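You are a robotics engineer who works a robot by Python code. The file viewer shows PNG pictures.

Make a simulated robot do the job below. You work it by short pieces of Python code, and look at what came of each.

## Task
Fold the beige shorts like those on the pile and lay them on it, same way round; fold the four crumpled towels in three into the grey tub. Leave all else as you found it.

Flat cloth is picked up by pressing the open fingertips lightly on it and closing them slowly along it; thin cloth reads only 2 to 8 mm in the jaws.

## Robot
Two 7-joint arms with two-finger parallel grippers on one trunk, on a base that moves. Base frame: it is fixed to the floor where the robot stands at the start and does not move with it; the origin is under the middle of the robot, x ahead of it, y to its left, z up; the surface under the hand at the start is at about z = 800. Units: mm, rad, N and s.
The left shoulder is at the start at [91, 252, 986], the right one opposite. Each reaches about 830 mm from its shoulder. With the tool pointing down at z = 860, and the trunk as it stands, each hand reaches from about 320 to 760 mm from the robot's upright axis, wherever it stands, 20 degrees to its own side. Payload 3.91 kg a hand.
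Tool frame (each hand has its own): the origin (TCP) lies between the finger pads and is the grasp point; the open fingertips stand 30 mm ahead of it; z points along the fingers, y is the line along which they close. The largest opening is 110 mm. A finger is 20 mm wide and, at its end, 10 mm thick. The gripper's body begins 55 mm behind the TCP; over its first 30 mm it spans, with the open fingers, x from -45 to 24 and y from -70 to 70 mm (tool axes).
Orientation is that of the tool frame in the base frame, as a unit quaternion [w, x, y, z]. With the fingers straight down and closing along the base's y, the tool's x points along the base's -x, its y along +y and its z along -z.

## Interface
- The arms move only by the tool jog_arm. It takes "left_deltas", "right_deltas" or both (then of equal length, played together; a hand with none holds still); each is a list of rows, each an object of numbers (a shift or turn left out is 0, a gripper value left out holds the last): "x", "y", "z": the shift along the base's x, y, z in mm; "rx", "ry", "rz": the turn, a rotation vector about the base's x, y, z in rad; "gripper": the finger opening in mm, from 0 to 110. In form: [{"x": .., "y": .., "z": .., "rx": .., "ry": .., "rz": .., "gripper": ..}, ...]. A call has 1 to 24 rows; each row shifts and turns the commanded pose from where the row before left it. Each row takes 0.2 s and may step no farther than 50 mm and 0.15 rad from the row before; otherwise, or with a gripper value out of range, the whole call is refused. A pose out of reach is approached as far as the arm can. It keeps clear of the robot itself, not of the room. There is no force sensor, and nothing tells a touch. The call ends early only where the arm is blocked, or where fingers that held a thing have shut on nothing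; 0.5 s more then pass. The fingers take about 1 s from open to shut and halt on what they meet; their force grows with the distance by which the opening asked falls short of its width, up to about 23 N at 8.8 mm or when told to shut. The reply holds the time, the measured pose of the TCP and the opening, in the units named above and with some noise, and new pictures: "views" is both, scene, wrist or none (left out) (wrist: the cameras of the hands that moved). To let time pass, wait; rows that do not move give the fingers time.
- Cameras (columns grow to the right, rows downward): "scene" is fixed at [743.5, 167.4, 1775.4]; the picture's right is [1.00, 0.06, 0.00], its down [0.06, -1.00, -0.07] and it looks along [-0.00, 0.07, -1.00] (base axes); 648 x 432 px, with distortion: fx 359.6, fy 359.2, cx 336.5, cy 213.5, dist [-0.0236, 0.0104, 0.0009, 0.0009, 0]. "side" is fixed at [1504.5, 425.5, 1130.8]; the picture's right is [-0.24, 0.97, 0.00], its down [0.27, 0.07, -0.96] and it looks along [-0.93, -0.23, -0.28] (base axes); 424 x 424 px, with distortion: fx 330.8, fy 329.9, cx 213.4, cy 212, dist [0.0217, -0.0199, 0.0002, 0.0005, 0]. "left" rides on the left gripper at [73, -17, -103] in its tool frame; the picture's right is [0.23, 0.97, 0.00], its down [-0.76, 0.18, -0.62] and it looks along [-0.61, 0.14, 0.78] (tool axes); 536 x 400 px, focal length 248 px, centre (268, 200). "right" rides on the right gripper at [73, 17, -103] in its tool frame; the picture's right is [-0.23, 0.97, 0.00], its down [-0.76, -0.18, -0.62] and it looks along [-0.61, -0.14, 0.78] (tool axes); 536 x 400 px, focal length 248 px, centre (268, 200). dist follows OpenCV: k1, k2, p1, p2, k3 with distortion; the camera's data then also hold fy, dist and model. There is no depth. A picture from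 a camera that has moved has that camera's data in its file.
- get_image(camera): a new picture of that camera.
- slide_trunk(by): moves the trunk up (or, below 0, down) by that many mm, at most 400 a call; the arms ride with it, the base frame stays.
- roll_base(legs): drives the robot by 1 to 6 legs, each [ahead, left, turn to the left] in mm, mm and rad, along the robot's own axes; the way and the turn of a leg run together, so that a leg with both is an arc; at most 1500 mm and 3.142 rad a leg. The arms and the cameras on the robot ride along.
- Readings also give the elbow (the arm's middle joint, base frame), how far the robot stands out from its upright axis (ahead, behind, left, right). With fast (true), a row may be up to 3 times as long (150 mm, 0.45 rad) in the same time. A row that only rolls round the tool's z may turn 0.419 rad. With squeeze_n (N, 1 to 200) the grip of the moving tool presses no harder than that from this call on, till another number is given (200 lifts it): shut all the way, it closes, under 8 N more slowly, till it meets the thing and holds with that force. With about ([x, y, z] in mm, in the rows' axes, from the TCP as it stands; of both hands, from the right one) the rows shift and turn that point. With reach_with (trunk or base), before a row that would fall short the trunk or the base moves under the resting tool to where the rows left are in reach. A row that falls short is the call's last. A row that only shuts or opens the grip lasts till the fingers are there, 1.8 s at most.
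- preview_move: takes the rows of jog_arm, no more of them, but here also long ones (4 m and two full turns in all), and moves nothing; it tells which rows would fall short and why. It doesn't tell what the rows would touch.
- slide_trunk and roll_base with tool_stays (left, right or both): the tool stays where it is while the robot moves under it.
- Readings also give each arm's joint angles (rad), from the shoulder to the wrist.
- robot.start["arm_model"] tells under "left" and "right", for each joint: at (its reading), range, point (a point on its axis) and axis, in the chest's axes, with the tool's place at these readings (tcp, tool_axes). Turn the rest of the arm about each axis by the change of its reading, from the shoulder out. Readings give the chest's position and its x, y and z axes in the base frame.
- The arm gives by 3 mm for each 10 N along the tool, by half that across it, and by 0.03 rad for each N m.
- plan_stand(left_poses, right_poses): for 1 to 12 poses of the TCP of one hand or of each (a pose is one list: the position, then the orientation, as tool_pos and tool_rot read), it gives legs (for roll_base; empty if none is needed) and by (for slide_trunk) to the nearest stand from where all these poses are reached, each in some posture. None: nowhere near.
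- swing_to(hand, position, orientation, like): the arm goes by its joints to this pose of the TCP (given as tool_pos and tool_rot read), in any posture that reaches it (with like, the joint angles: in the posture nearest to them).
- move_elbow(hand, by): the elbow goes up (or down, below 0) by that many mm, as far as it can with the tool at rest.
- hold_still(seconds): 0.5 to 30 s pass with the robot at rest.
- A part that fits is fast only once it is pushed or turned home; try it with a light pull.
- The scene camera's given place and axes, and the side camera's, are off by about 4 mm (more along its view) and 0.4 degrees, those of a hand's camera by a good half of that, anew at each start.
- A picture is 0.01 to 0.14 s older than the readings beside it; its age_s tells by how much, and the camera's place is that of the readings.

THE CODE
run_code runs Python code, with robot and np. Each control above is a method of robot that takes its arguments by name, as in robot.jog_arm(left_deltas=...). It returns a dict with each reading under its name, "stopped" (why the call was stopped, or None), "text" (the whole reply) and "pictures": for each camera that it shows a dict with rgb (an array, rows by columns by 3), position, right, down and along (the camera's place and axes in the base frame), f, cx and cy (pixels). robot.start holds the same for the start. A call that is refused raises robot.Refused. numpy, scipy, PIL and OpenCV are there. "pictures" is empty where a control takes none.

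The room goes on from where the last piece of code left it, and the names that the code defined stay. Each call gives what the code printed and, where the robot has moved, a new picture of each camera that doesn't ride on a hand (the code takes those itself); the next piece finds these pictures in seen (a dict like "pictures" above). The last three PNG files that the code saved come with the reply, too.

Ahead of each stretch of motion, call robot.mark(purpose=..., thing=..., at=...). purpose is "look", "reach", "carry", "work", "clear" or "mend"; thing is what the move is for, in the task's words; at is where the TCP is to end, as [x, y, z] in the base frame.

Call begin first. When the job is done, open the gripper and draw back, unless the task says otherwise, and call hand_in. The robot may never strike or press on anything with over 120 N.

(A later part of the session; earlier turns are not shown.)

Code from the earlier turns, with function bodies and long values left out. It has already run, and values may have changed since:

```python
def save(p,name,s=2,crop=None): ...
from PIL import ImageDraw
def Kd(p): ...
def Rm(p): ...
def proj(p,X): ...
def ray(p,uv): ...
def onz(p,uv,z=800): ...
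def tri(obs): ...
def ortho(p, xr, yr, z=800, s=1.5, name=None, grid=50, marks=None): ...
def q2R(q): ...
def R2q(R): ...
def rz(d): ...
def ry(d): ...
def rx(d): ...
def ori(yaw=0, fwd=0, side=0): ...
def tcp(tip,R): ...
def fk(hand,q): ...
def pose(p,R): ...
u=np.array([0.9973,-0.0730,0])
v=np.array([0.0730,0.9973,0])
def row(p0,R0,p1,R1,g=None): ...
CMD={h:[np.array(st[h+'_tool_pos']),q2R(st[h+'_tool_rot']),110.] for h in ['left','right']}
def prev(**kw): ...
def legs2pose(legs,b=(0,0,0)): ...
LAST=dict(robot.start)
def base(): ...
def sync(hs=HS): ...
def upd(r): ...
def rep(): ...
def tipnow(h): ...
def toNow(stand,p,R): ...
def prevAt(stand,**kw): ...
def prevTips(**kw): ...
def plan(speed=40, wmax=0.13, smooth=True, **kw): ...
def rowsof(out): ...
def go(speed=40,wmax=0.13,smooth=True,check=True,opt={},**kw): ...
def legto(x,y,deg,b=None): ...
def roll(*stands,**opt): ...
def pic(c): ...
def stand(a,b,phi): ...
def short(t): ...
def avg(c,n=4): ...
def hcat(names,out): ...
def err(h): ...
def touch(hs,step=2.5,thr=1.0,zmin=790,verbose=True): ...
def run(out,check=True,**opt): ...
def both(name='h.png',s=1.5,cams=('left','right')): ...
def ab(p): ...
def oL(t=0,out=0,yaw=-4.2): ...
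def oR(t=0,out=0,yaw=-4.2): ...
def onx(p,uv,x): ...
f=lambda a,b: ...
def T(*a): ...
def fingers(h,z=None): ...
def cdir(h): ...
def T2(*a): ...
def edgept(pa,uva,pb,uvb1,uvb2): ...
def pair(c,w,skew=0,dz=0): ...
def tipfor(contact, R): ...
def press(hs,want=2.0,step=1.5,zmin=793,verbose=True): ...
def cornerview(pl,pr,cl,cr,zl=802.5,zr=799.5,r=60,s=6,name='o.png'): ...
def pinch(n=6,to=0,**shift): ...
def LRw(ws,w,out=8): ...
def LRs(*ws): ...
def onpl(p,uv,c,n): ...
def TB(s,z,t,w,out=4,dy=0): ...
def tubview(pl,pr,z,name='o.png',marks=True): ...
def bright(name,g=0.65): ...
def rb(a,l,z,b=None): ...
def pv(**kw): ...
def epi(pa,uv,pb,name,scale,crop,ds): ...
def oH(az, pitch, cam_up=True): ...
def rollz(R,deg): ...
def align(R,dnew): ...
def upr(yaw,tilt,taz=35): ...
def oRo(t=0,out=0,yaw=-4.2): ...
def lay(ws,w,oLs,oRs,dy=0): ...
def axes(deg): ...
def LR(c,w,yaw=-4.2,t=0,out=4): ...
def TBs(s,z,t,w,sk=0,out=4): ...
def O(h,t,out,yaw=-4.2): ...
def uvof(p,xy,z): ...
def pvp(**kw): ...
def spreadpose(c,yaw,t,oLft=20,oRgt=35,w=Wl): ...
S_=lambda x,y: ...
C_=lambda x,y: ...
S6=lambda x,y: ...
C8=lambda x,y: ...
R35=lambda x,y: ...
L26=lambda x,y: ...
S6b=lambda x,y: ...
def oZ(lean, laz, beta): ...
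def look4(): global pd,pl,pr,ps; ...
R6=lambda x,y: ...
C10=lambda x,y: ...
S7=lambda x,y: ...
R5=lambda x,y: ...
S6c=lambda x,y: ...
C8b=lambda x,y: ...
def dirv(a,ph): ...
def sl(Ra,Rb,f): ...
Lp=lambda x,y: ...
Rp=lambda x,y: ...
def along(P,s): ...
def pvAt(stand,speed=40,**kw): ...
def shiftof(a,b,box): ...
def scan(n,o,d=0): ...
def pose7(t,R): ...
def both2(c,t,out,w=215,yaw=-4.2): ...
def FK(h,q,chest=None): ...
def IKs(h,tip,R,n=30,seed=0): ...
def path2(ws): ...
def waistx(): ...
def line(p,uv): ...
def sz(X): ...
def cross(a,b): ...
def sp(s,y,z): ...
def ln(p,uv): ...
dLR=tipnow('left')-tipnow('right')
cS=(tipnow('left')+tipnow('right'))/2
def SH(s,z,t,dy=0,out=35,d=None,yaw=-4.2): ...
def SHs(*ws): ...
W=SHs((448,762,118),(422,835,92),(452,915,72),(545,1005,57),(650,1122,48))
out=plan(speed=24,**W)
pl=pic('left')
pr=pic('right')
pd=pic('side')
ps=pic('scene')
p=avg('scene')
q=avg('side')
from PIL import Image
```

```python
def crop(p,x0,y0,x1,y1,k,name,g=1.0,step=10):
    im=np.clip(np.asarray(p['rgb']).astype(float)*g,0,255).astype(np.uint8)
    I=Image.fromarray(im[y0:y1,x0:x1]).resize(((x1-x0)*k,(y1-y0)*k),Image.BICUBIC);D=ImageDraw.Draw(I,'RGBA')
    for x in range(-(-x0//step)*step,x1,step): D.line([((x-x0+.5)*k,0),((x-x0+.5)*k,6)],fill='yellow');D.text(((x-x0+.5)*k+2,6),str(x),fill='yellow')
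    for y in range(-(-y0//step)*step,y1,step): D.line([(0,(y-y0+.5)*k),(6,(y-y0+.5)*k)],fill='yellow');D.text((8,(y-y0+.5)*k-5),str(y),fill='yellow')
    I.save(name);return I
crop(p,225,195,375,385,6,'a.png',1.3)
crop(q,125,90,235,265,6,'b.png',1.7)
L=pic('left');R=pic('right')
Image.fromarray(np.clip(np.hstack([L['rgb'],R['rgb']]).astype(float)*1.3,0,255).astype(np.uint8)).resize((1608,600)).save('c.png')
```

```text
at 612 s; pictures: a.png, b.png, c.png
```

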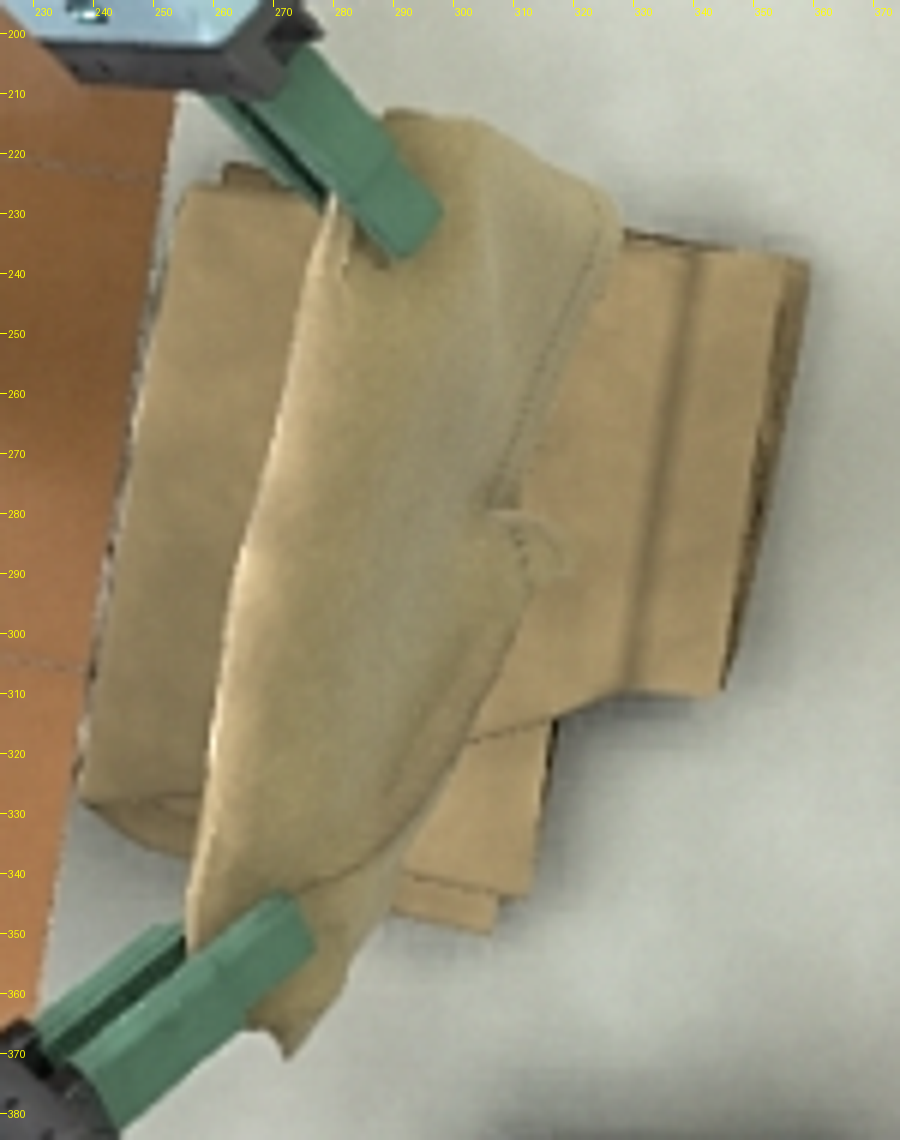

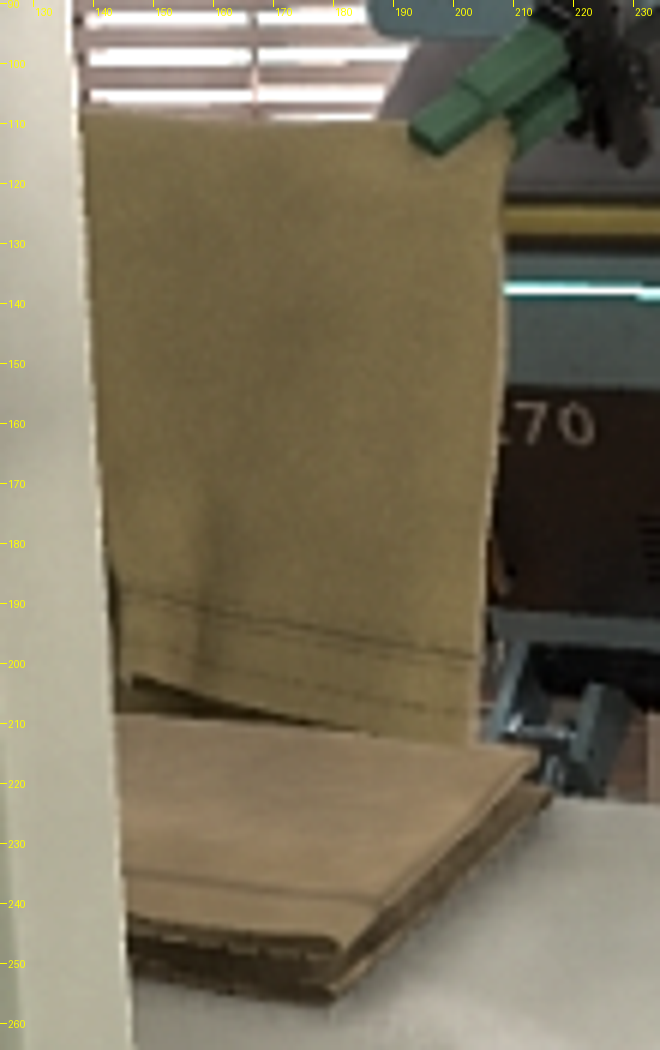

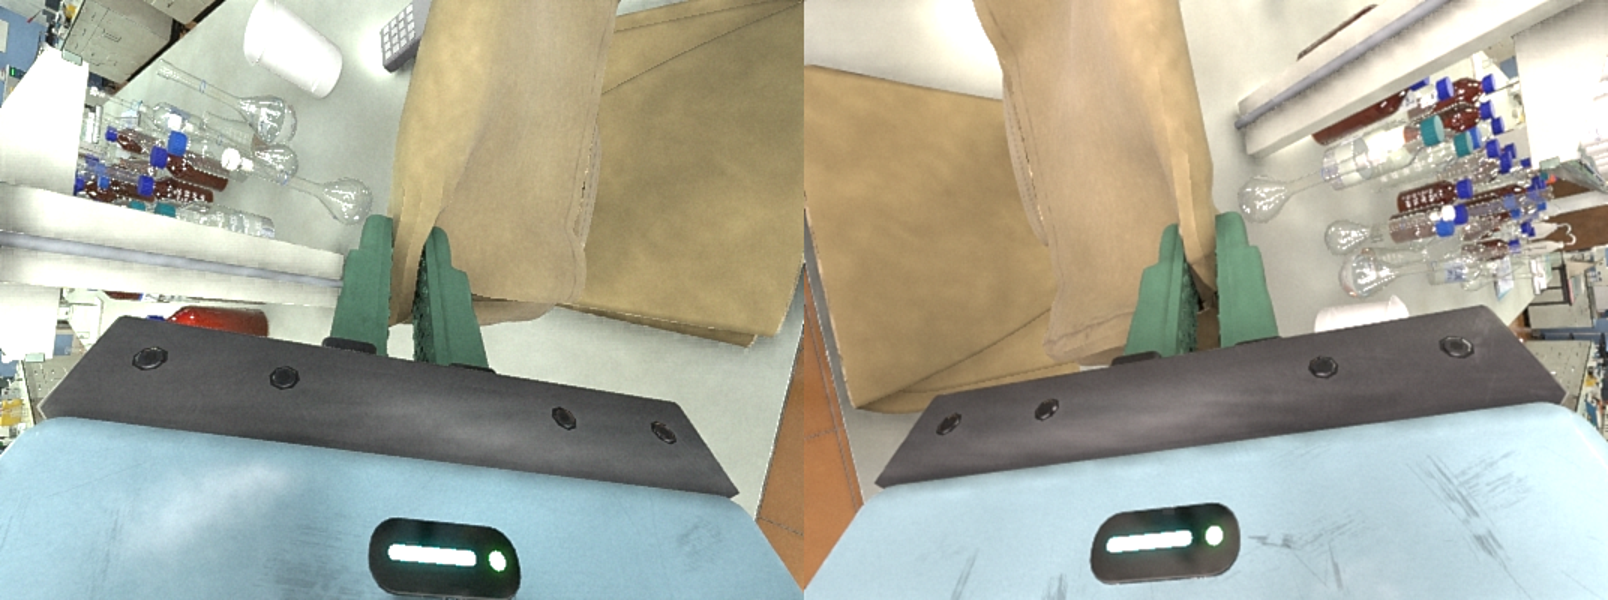

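```python
for nm,a,b in [('waist L',(327.5,231),(203,213.5)),('fold L',(289,212.5),(209,111)),('pile farL top',(354.5,237),(181,246)),('pile nearL top',(255,226),(214,214.5)),('tip L',(295,233),(195,112.5)),('pleat',(309,280),(157,206))]:
    X,e=T2((p,a,1,(0,0)),(q,b,1,(0,0)));print(nm,X,e,'s,v',round(X@u,1),round(X@v,1))
print(tipnow('left')@u,tipnow('left')@v,tipnow('right')@u,tipnow('right')@v)
for nm,a,z in [('pile farR top',(345,309),831),('pile crotch',(238,328),831),('pile nearL',(255,226),831),('pile farL',(354.5,237),831),('fold R',(256,355),1130),('crotch',(272,370),1090)]:
    X=onz(p,np.array([a],float),z)[0];print(nm,X.round(1),'s,v',round(X@u,1),round(X@v,1))
print({k:LAST[k] for k in LAST if 'elbow' in k or 'chest pos' in k or 'gap' in k})
```

```text
waist L [717.5 192.5 890. ] [(-0.9, -4.1), (-4.0, 0.1)] s,v 701.5 244.4
fold L [ 657.5  205.4 1144.8] [(0.1, 0.6), (0.4, -0.0)] s,v 640.7 252.8
pile farL top [791.5 170.1 827. ] [(0.3, 0.9), (1.1, -0.0)] s,v 776.9 227.4
pile nearL top [527.7 185.1 832.4] [(-0.0, -0.2), (-0.2, 0.0)] s,v 512.8 223.1
tip L [ 670.   171.1 1141. ] [(-0.0, -0.0), (-0.0, 0.0)] s,v 655.7 219.5
pleat [683.2  61.1 893. ] [(-0.0, -0.1), (-0.1, -0.0)] s,v 676.9 110.8
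652.4585885000001 218.34024114648247 647.4585884999999 23.461428091233273
pile farR top [777.2 -14.9 831. ] s,v 776.2 41.8
pile crotch [504.1 -81.6 831. ] s,v 508.7 -44.6
pile nearL [527.6 184.5 831. ] s,v 512.7 222.5
pile farL [790.4 172.5 831. ] s,v 775.7 229.7
fold R [ 615.3  -47.3 1130. ] s,v 617.0 -2.2
crotch [ 639.2  -85.9 1090. ] s,v 643.7 -39.1
{'left_finger_gap': 10.4, 'left_elbow': [372.1, 376.0, 994.0], 'right_finger_gap': 10.0, 'right_elbow': [329.1, -174.0, 989.0], 'chest position': [7.5, 126.8, 1065.5]}
at 612 s; pictures: none, as the robot has not moved
```

```python
crop(L,240,0,440,240,4,'a1.png',1.15,20)
crop(R,100,0,300,260,4,'a2.png',1.15,20)
hcat(['a1.png','a2.png'],'a.png')
```

```text
at 612 s; pictures: a.png
```

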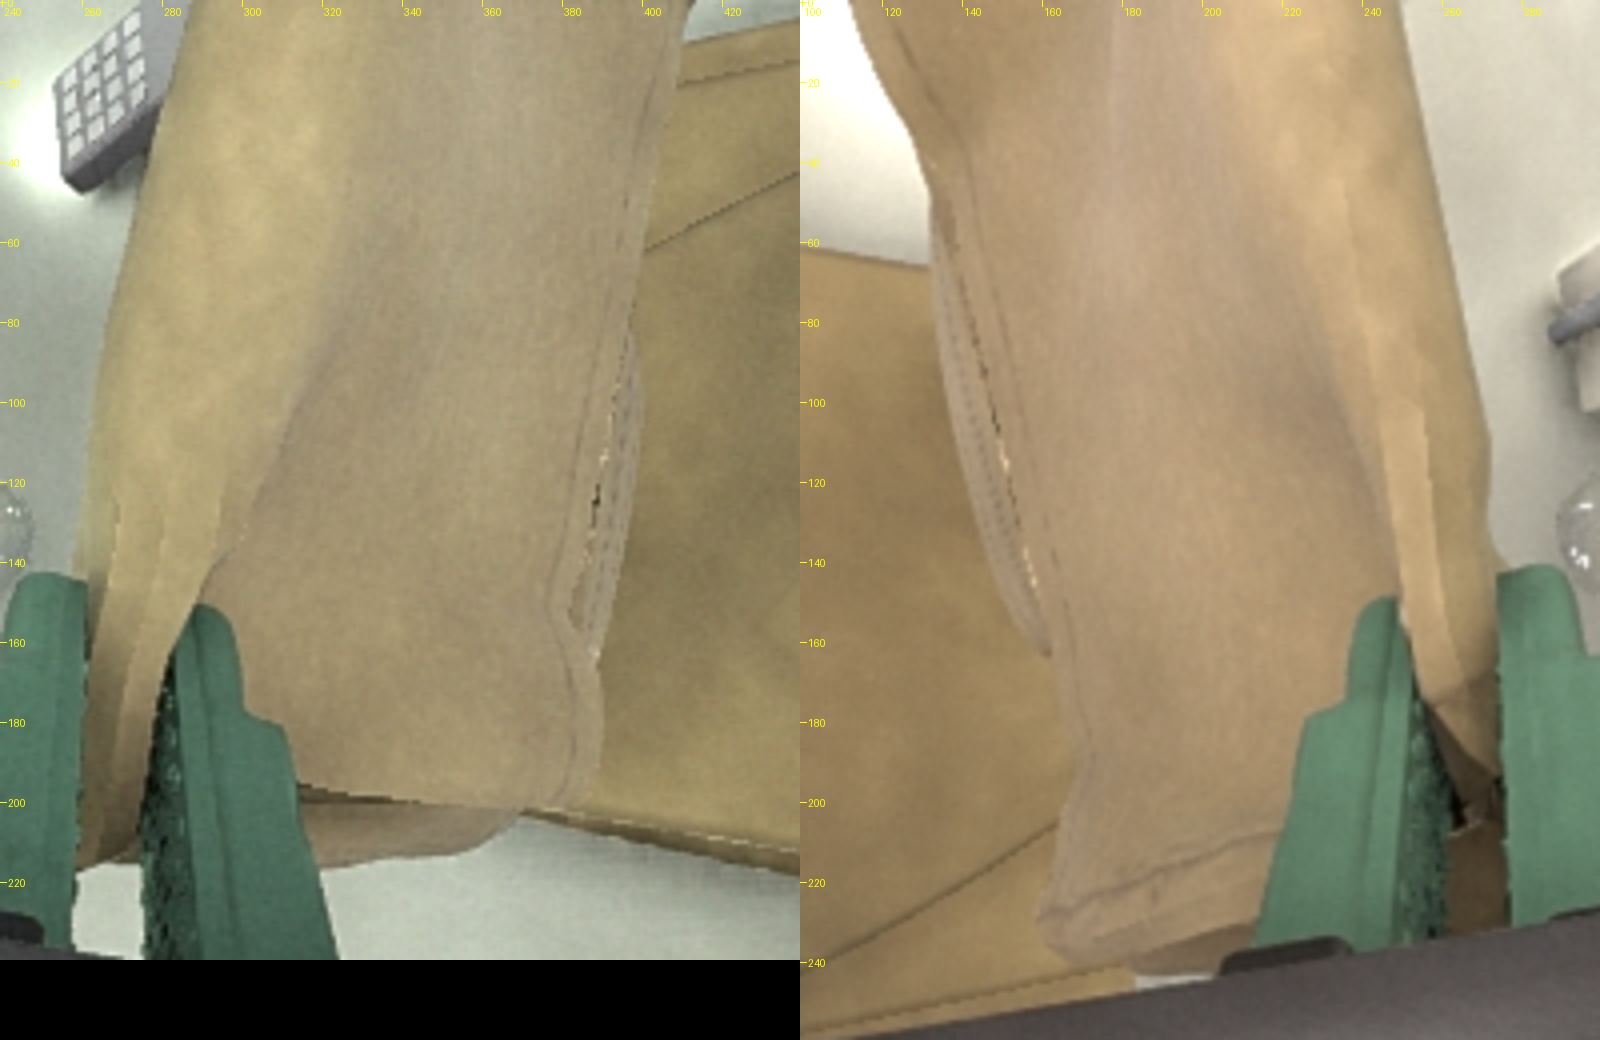

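```python
d2=rz(2.5).apply(dLR);print(dLR@u,dLR@v,d2@u,d2@v,dLR[2])
st=tuple((41*u+101*v)[:2])+(-4.2,);print(st)
lay=[(745,1085,48),(738,1062,48),(690,1012,50),(640,965,52),(590,912,54),(555,875,55),(538,853,55)]
for t_end in (48,55,62):
    ws=[(s,z,48+(t-48)*(t_end-48)/7,-25,35,d2) for s,z,t in lay]
    print(t_end,pvAt(st,**SHs(*ws)))
```

```text
4.999999999999982 194.87881305524917 -3.5052533280445384 194.91142854365668 2.0
(np.float64(48.262299999999996), np.float64(97.7343), -4.2)
48 (9, 'every row is in reach')
55 (9, 'every row is in reach')
62 (9, 'every row is in reach')
at 612 s; pictures: scene, side
```

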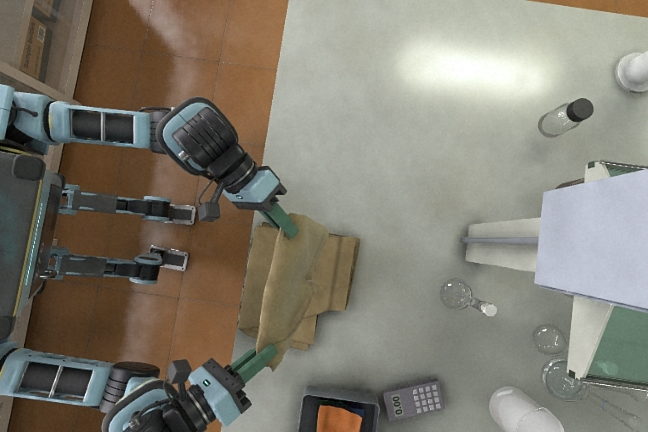

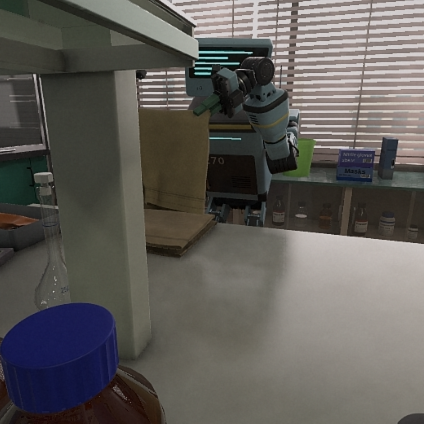

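```python
robot.mark(purpose='mend',thing='beige shorts',at=[740,45,1085])
r=roll(st)
print(base(),tipnow('left')@u,tipnow('left')@v,tipnow('right')@u,tipnow('right')@v)
go(speed=22,**SHs((740,1082,48,-25,35,d2)))
print({k:LAST[k] for k in LAST if 'elbow' in k or 'chest pos' in k or 'gap' in k})
p=avg('scene'); q=avg('side')
crop(p,225,205,385,395,6,'a.png',1.3)
crop(q,125,100,235,275,6,'b.png',1.7)
```

```text
[ 4.510e+01  1.007e+02 -7.800e-02] 755.3062140618749 195.27434342973146 750.7445429585547 0.6194706829164375
{'left_finger_gap': 10.4, 'left_elbow': [462.1, 354.2, 952.0], 'right_finger_gap': 10.0, 'right_elbow': [421.1, -212.1, 952.0], 'chest position': [109.3, 94.9, 1065.4]}
at 615 s; pictures: scene, side, a.png, b.png
```

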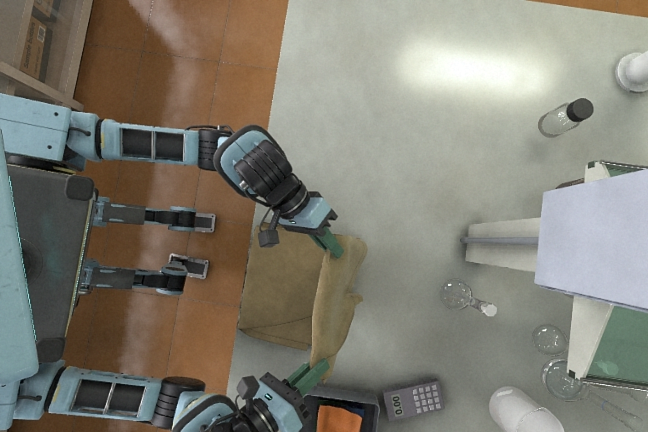

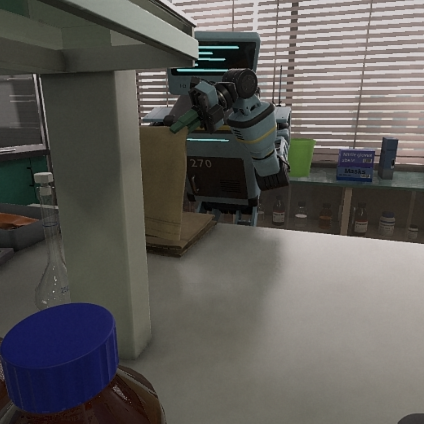

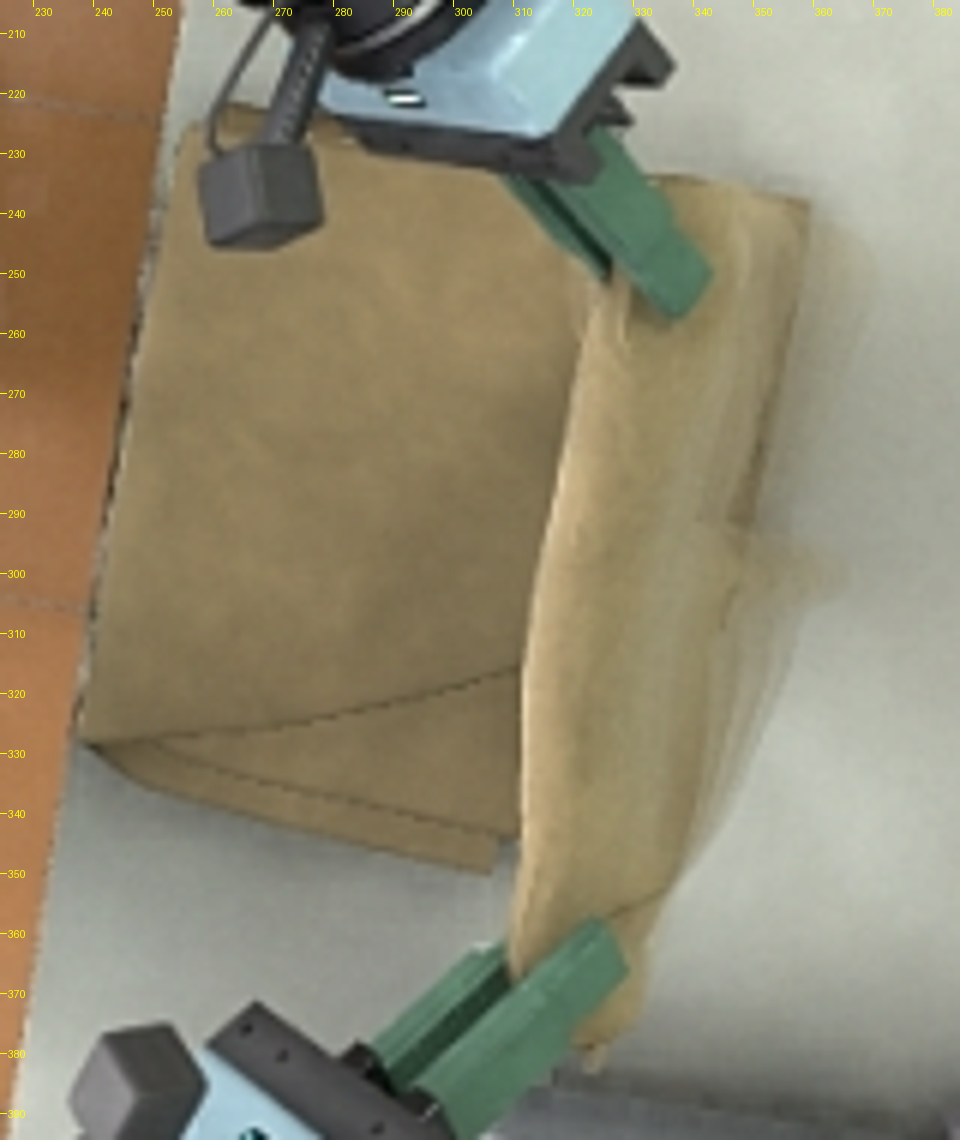

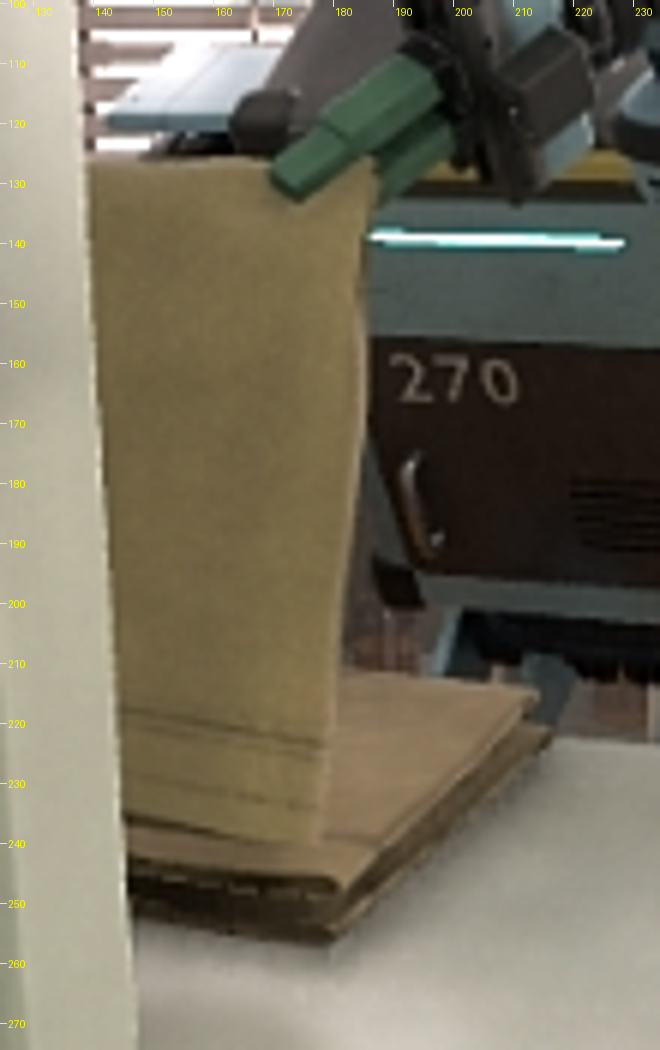

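```python
ims=[]
for i in range(6):
    s_=pic('scene');crop(s_,295,225,385,385,3,'t%d.png'%i,1.3);ims.append('t%d.png'%i)
hcat(ims,'a.png')
q=pic('side');crop(q,125,100,235,275,6,'b.png',1.7)
```

```text
at 618 s; pictures: a.png, b.png
```

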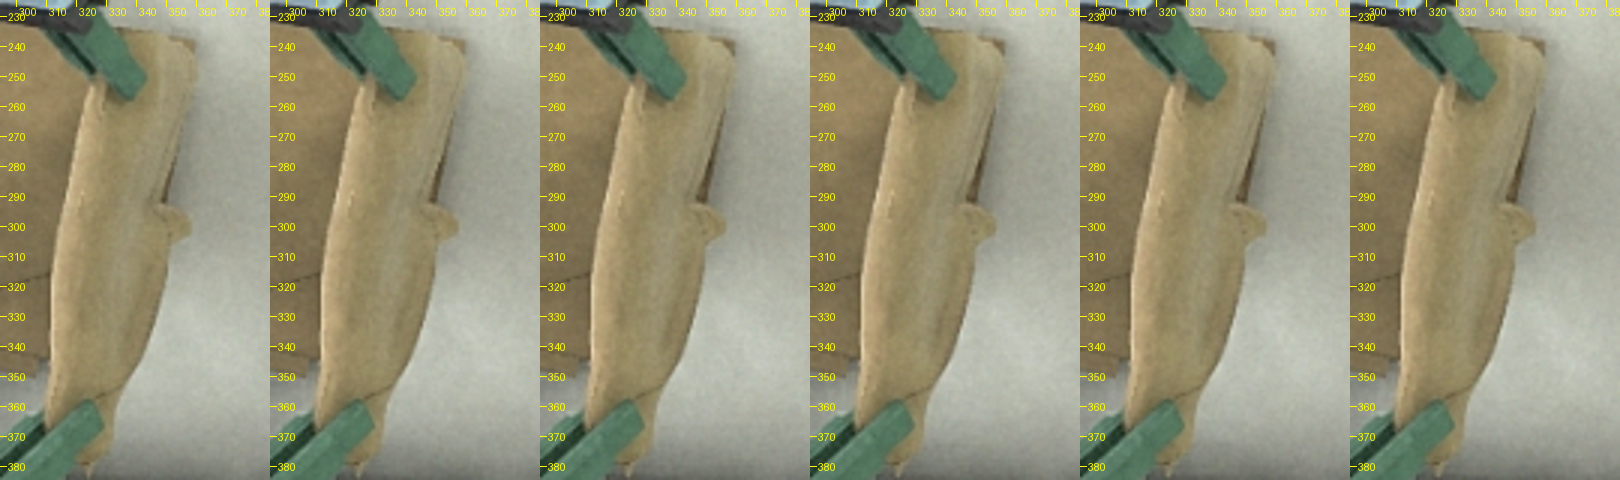

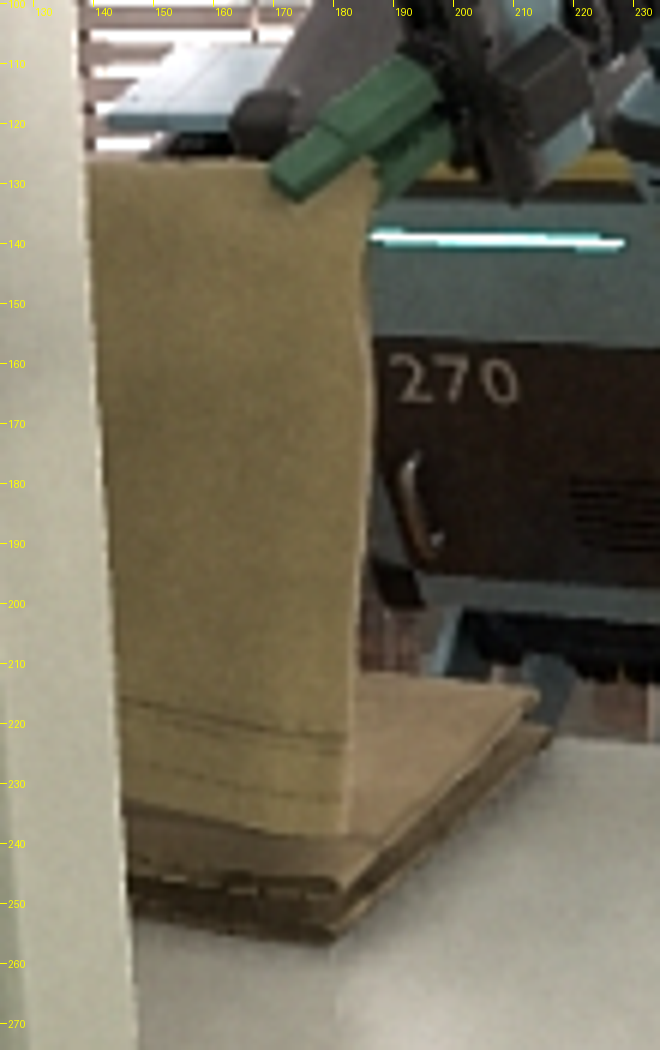

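```python
robot.mark(purpose='mend',thing='beige shorts',at=[590,50,922])
ws=[(745,1068,48),(736,1057,48),(688,1018,49),(635,972,51),(585,920,53)]
go(speed=[9,12,22,24,24],**SHs(*[(s,z,t,-25,35,d2) for s,z,t in ws]))
print({k:LAST[k] for k in LAST if 'elbow' in k or 'chest pos' in k or 'gap' in k})
p=avg('scene'); q=avg('side')
crop(p,215,205,385,395,6,'a.png',1.3)
crop(q,125,130,255,275,6,'b.png',1.7)
```

```text
{'left_finger_gap': 10.4, 'left_elbow': [323.1, 400.1, 778.0], 'right_finger_gap': 10.0, 'right_elbow': [272.9, -230.1, 774.0], 'chest position': [109.2, 94.9, 1065.5]}
at 621 s; pictures: scene, side, a.png, b.png
```

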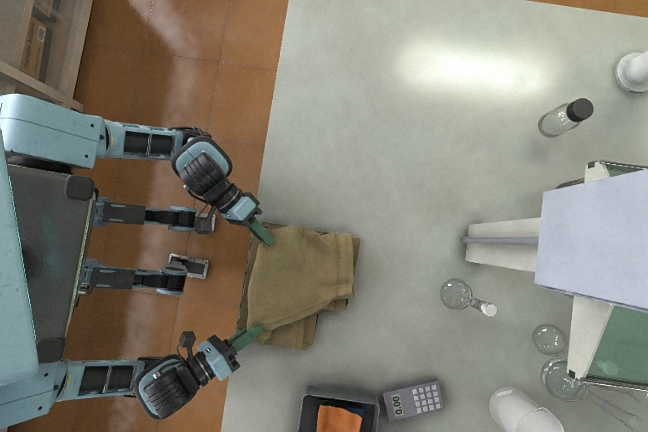

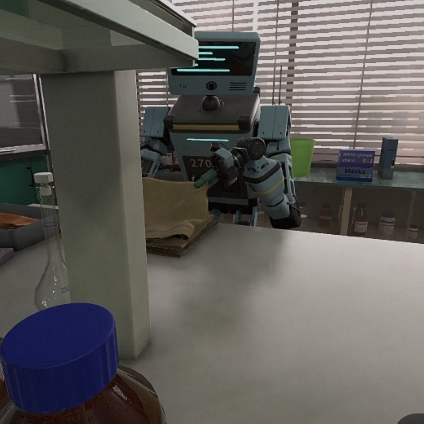

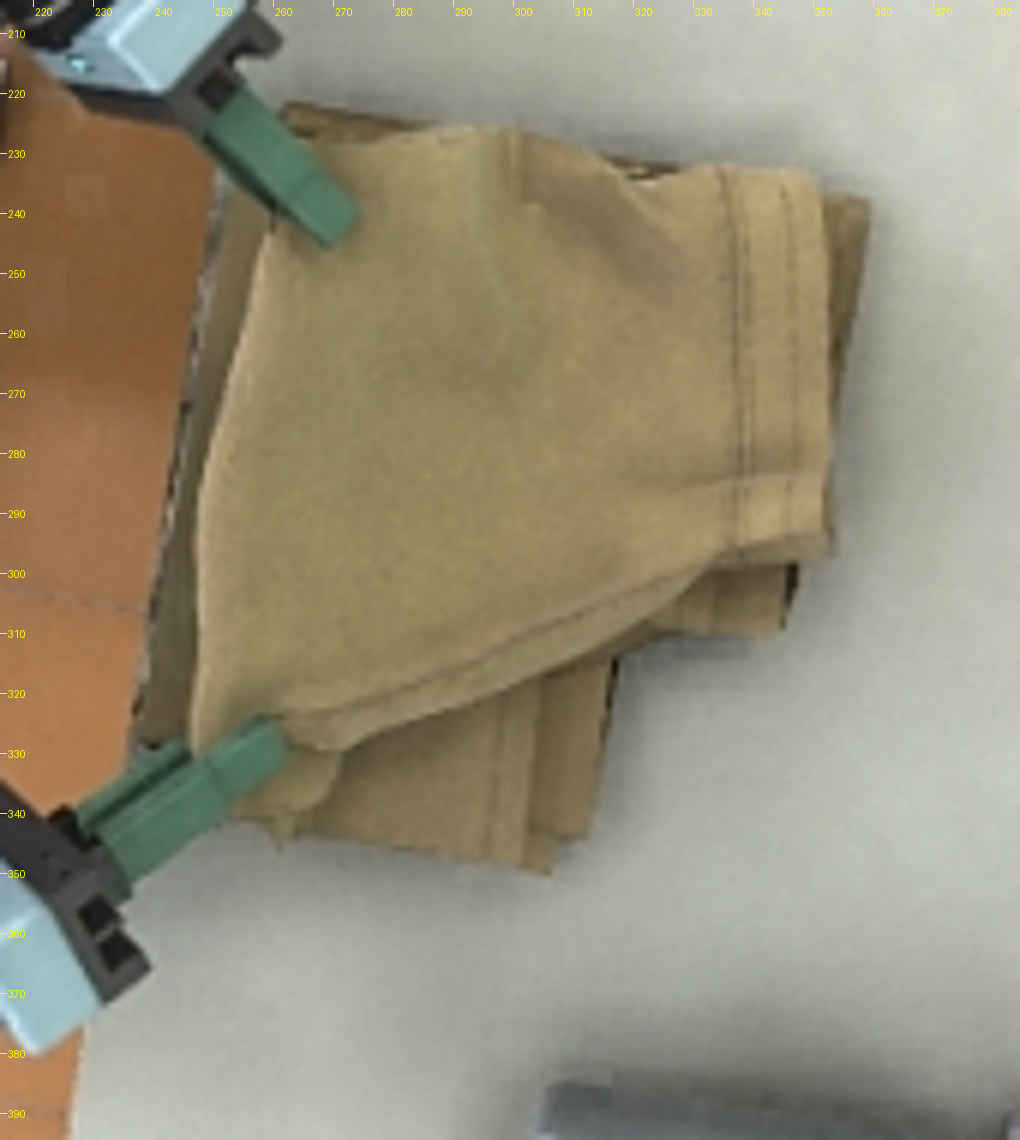

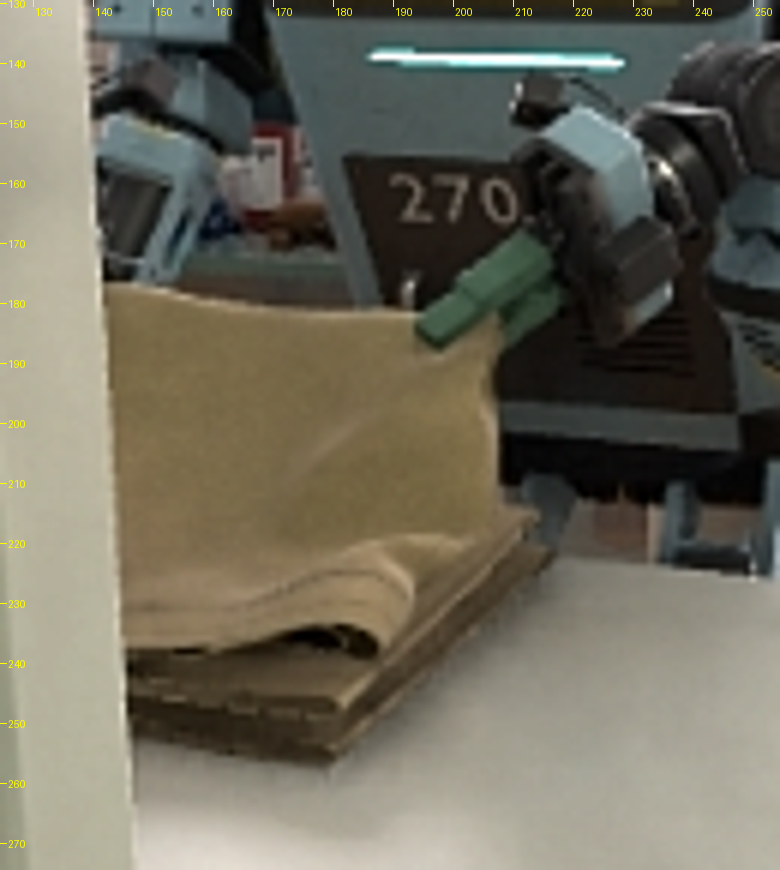

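```python
L=pic('left');R=pic('right')
Image.fromarray(np.clip(np.hstack([L['rgb'],R['rgb']]).astype(float)*1.15,0,255).astype(np.uint8)).resize((1608,600)).save('c.png')
crop(q,140,205,220,262,12,'b.png',2.0)
for nm,a,b in [('waist L',(350,233),(187.5,238.5)),('arch top',(351.5,247),(180,233.5))]:
    X,e=T2((p,a,1,(0,0)),(q,b,1,(0,0)));print(nm,X,e,'s,v',round(X@u,1),round(X@v,1))
```

```text
waist L [777.9 181.  842.5] [(0.1, 0.4), (0.4, -0.0)] s,v 762.6 237.3
arch top [780.7 153.7 854.1] [(-0.8, -2.9), (-3.1, -0.0)] s,v 767.4 210.3
at 621 s; pictures: c.png, b.png
```

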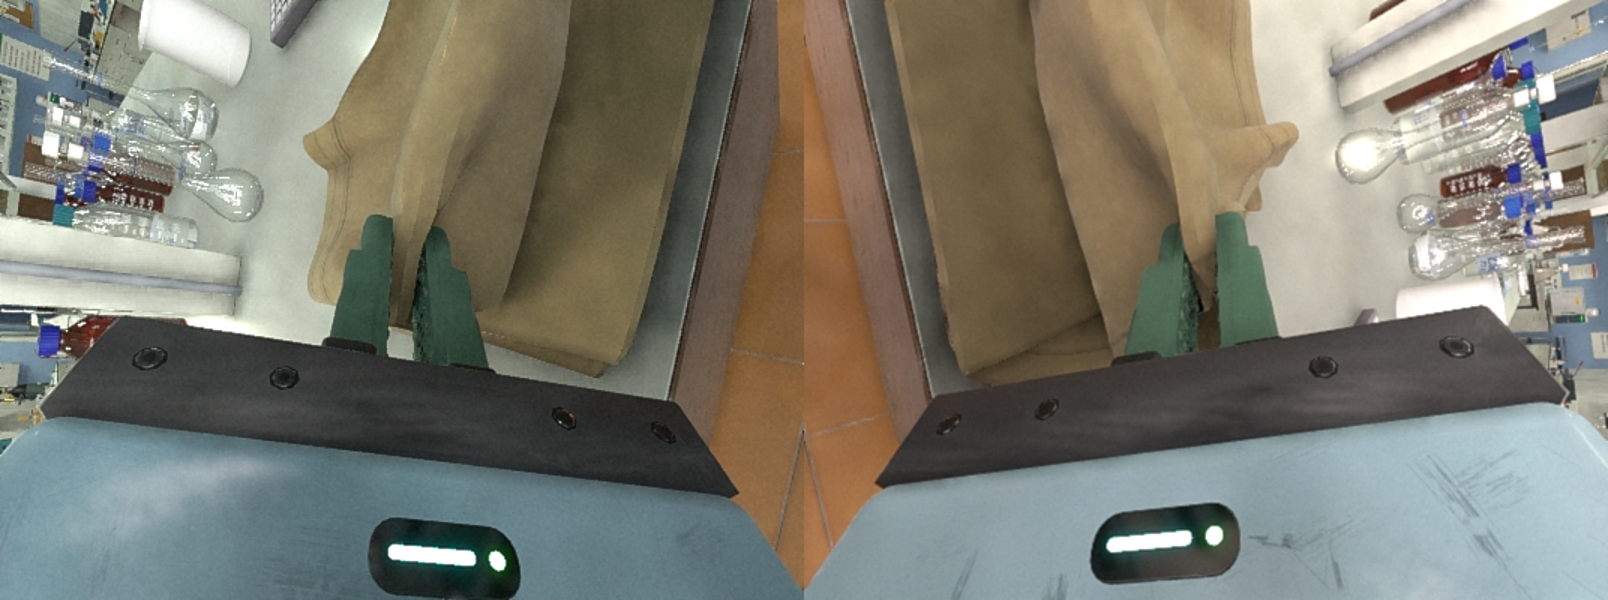

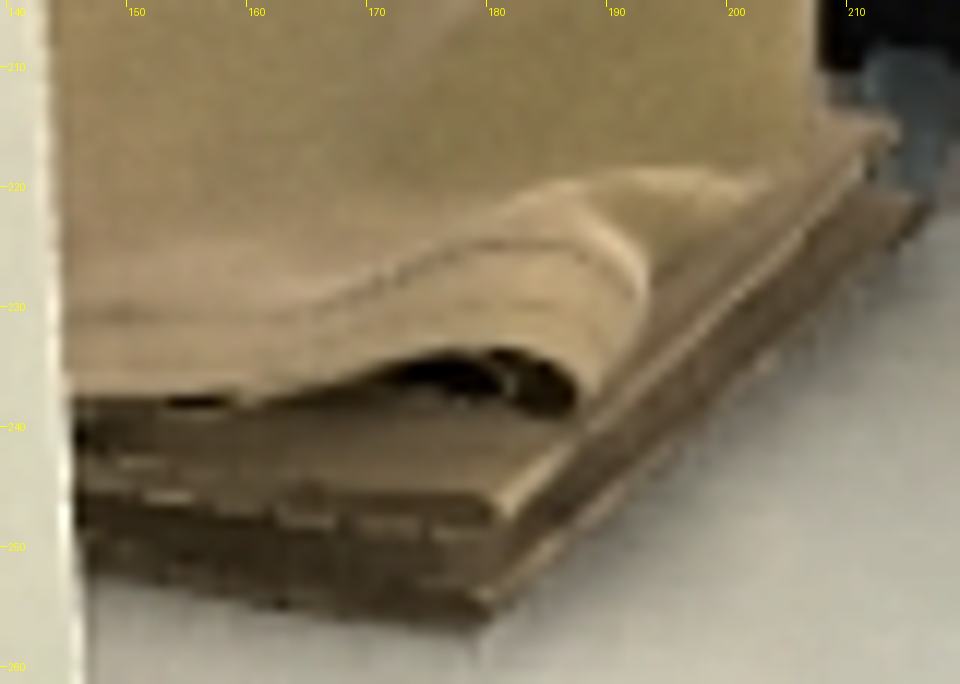

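```python
up=[(635,975,51),(690,1032,49),(735,1085,48),(762,1092,48),(770,1080,48),(768,1062,48)]
W=SHs(*[(s,z,t,-28,35,d2) for s,z,t in up])
print(pv(speed=24,**W))
robot.mark(purpose='mend',thing='beige shorts',at=[772,36,1062])
go(speed=[24,24,22,12,8,8],**W)
print({k:LAST[k] for k in LAST if 'elbow' in k or 'chest pos' in k or 'gap' in k})
p=pic('scene'); q=pic('side')
crop(p,255,205,405,395,5,'a.png',1.3)
crop(q,125,110,235,275,6,'b.png',1.7)
```

```text
(12, 'every row is in reach')
{'left_finger_gap': 10.4, 'left_elbow': [463.1, 349.2, 953.1], 'right_finger_gap': 10.0, 'right_elbow': [420.9, -210.0, 951.0], 'chest position': [109.3, 94.9, 1064.8]}
at 625 s; pictures: scene, side, a.png, b.png
```

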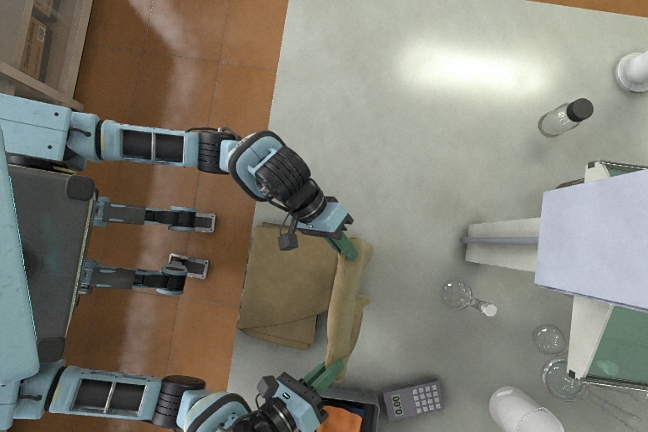

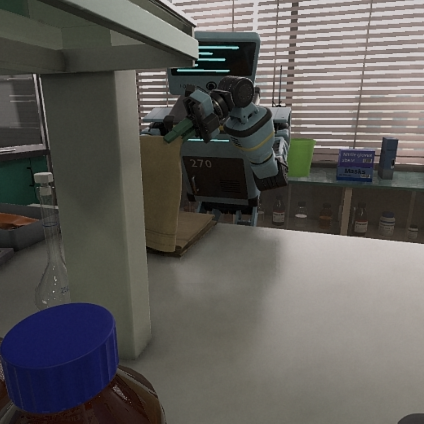

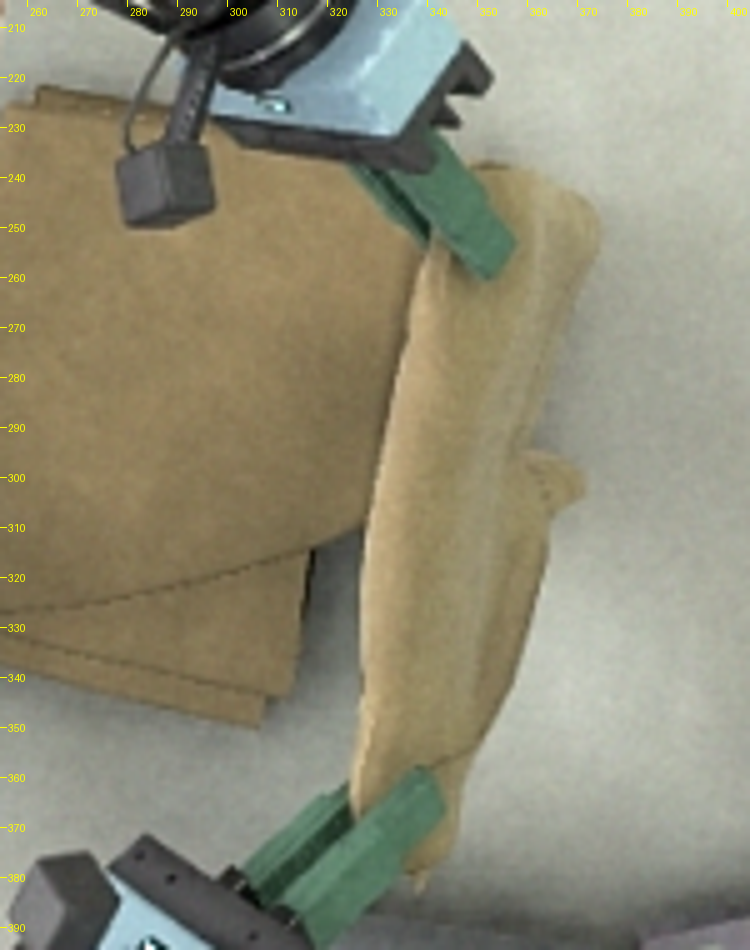

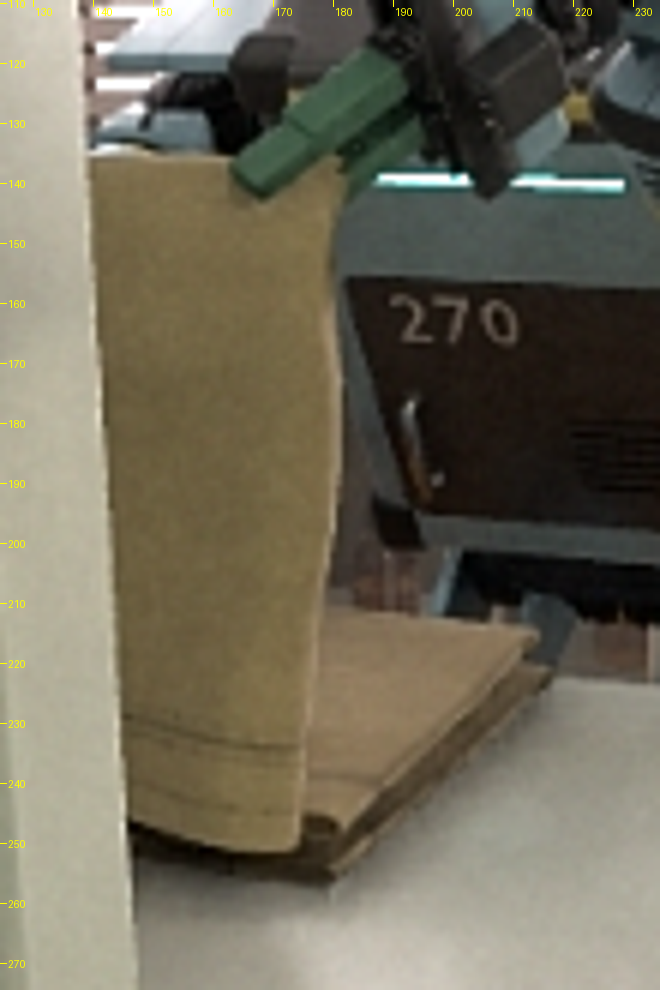

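```python
robot.mark(purpose='mend',thing='beige shorts',at=[595,50,918])
ws=[(762,1049,48),(735,1040,48),(690,1010,49),(640,966,51),(590,918,53)]
go(speed=[8,12,18,22,22],**SHs(*[(s,z,t,-28,35,d2) for s,z,t in ws]))
print({k:LAST[k] for k in LAST if 'elbow' in k or 'chest pos' in k or 'gap' in k})
p=avg('scene'); q=avg('side')
crop(p,215,205,385,395,6,'a.png',1.3)
crop(q,125,160,235,275,8,'b.png',1.9)
L=pic('left');R=pic('right')
Image.fromarray(np.clip(np.hstack([L['rgb'],R['rgb']]).astype(float)*1.15,0,255).astype(np.uint8)).resize((1608,600)).save('c.png')
```

```text
{'left_finger_gap': 10.4, 'left_elbow': [324.9, 398.1, 778.1], 'right_finger_gap': 10.0, 'right_elbow': [273.0, -231.9, 774.1], 'chest position': [109.3, 94.8, 1065.5]}
at 630 s; pictures: scene, side, a.png, b.png, c.png
```

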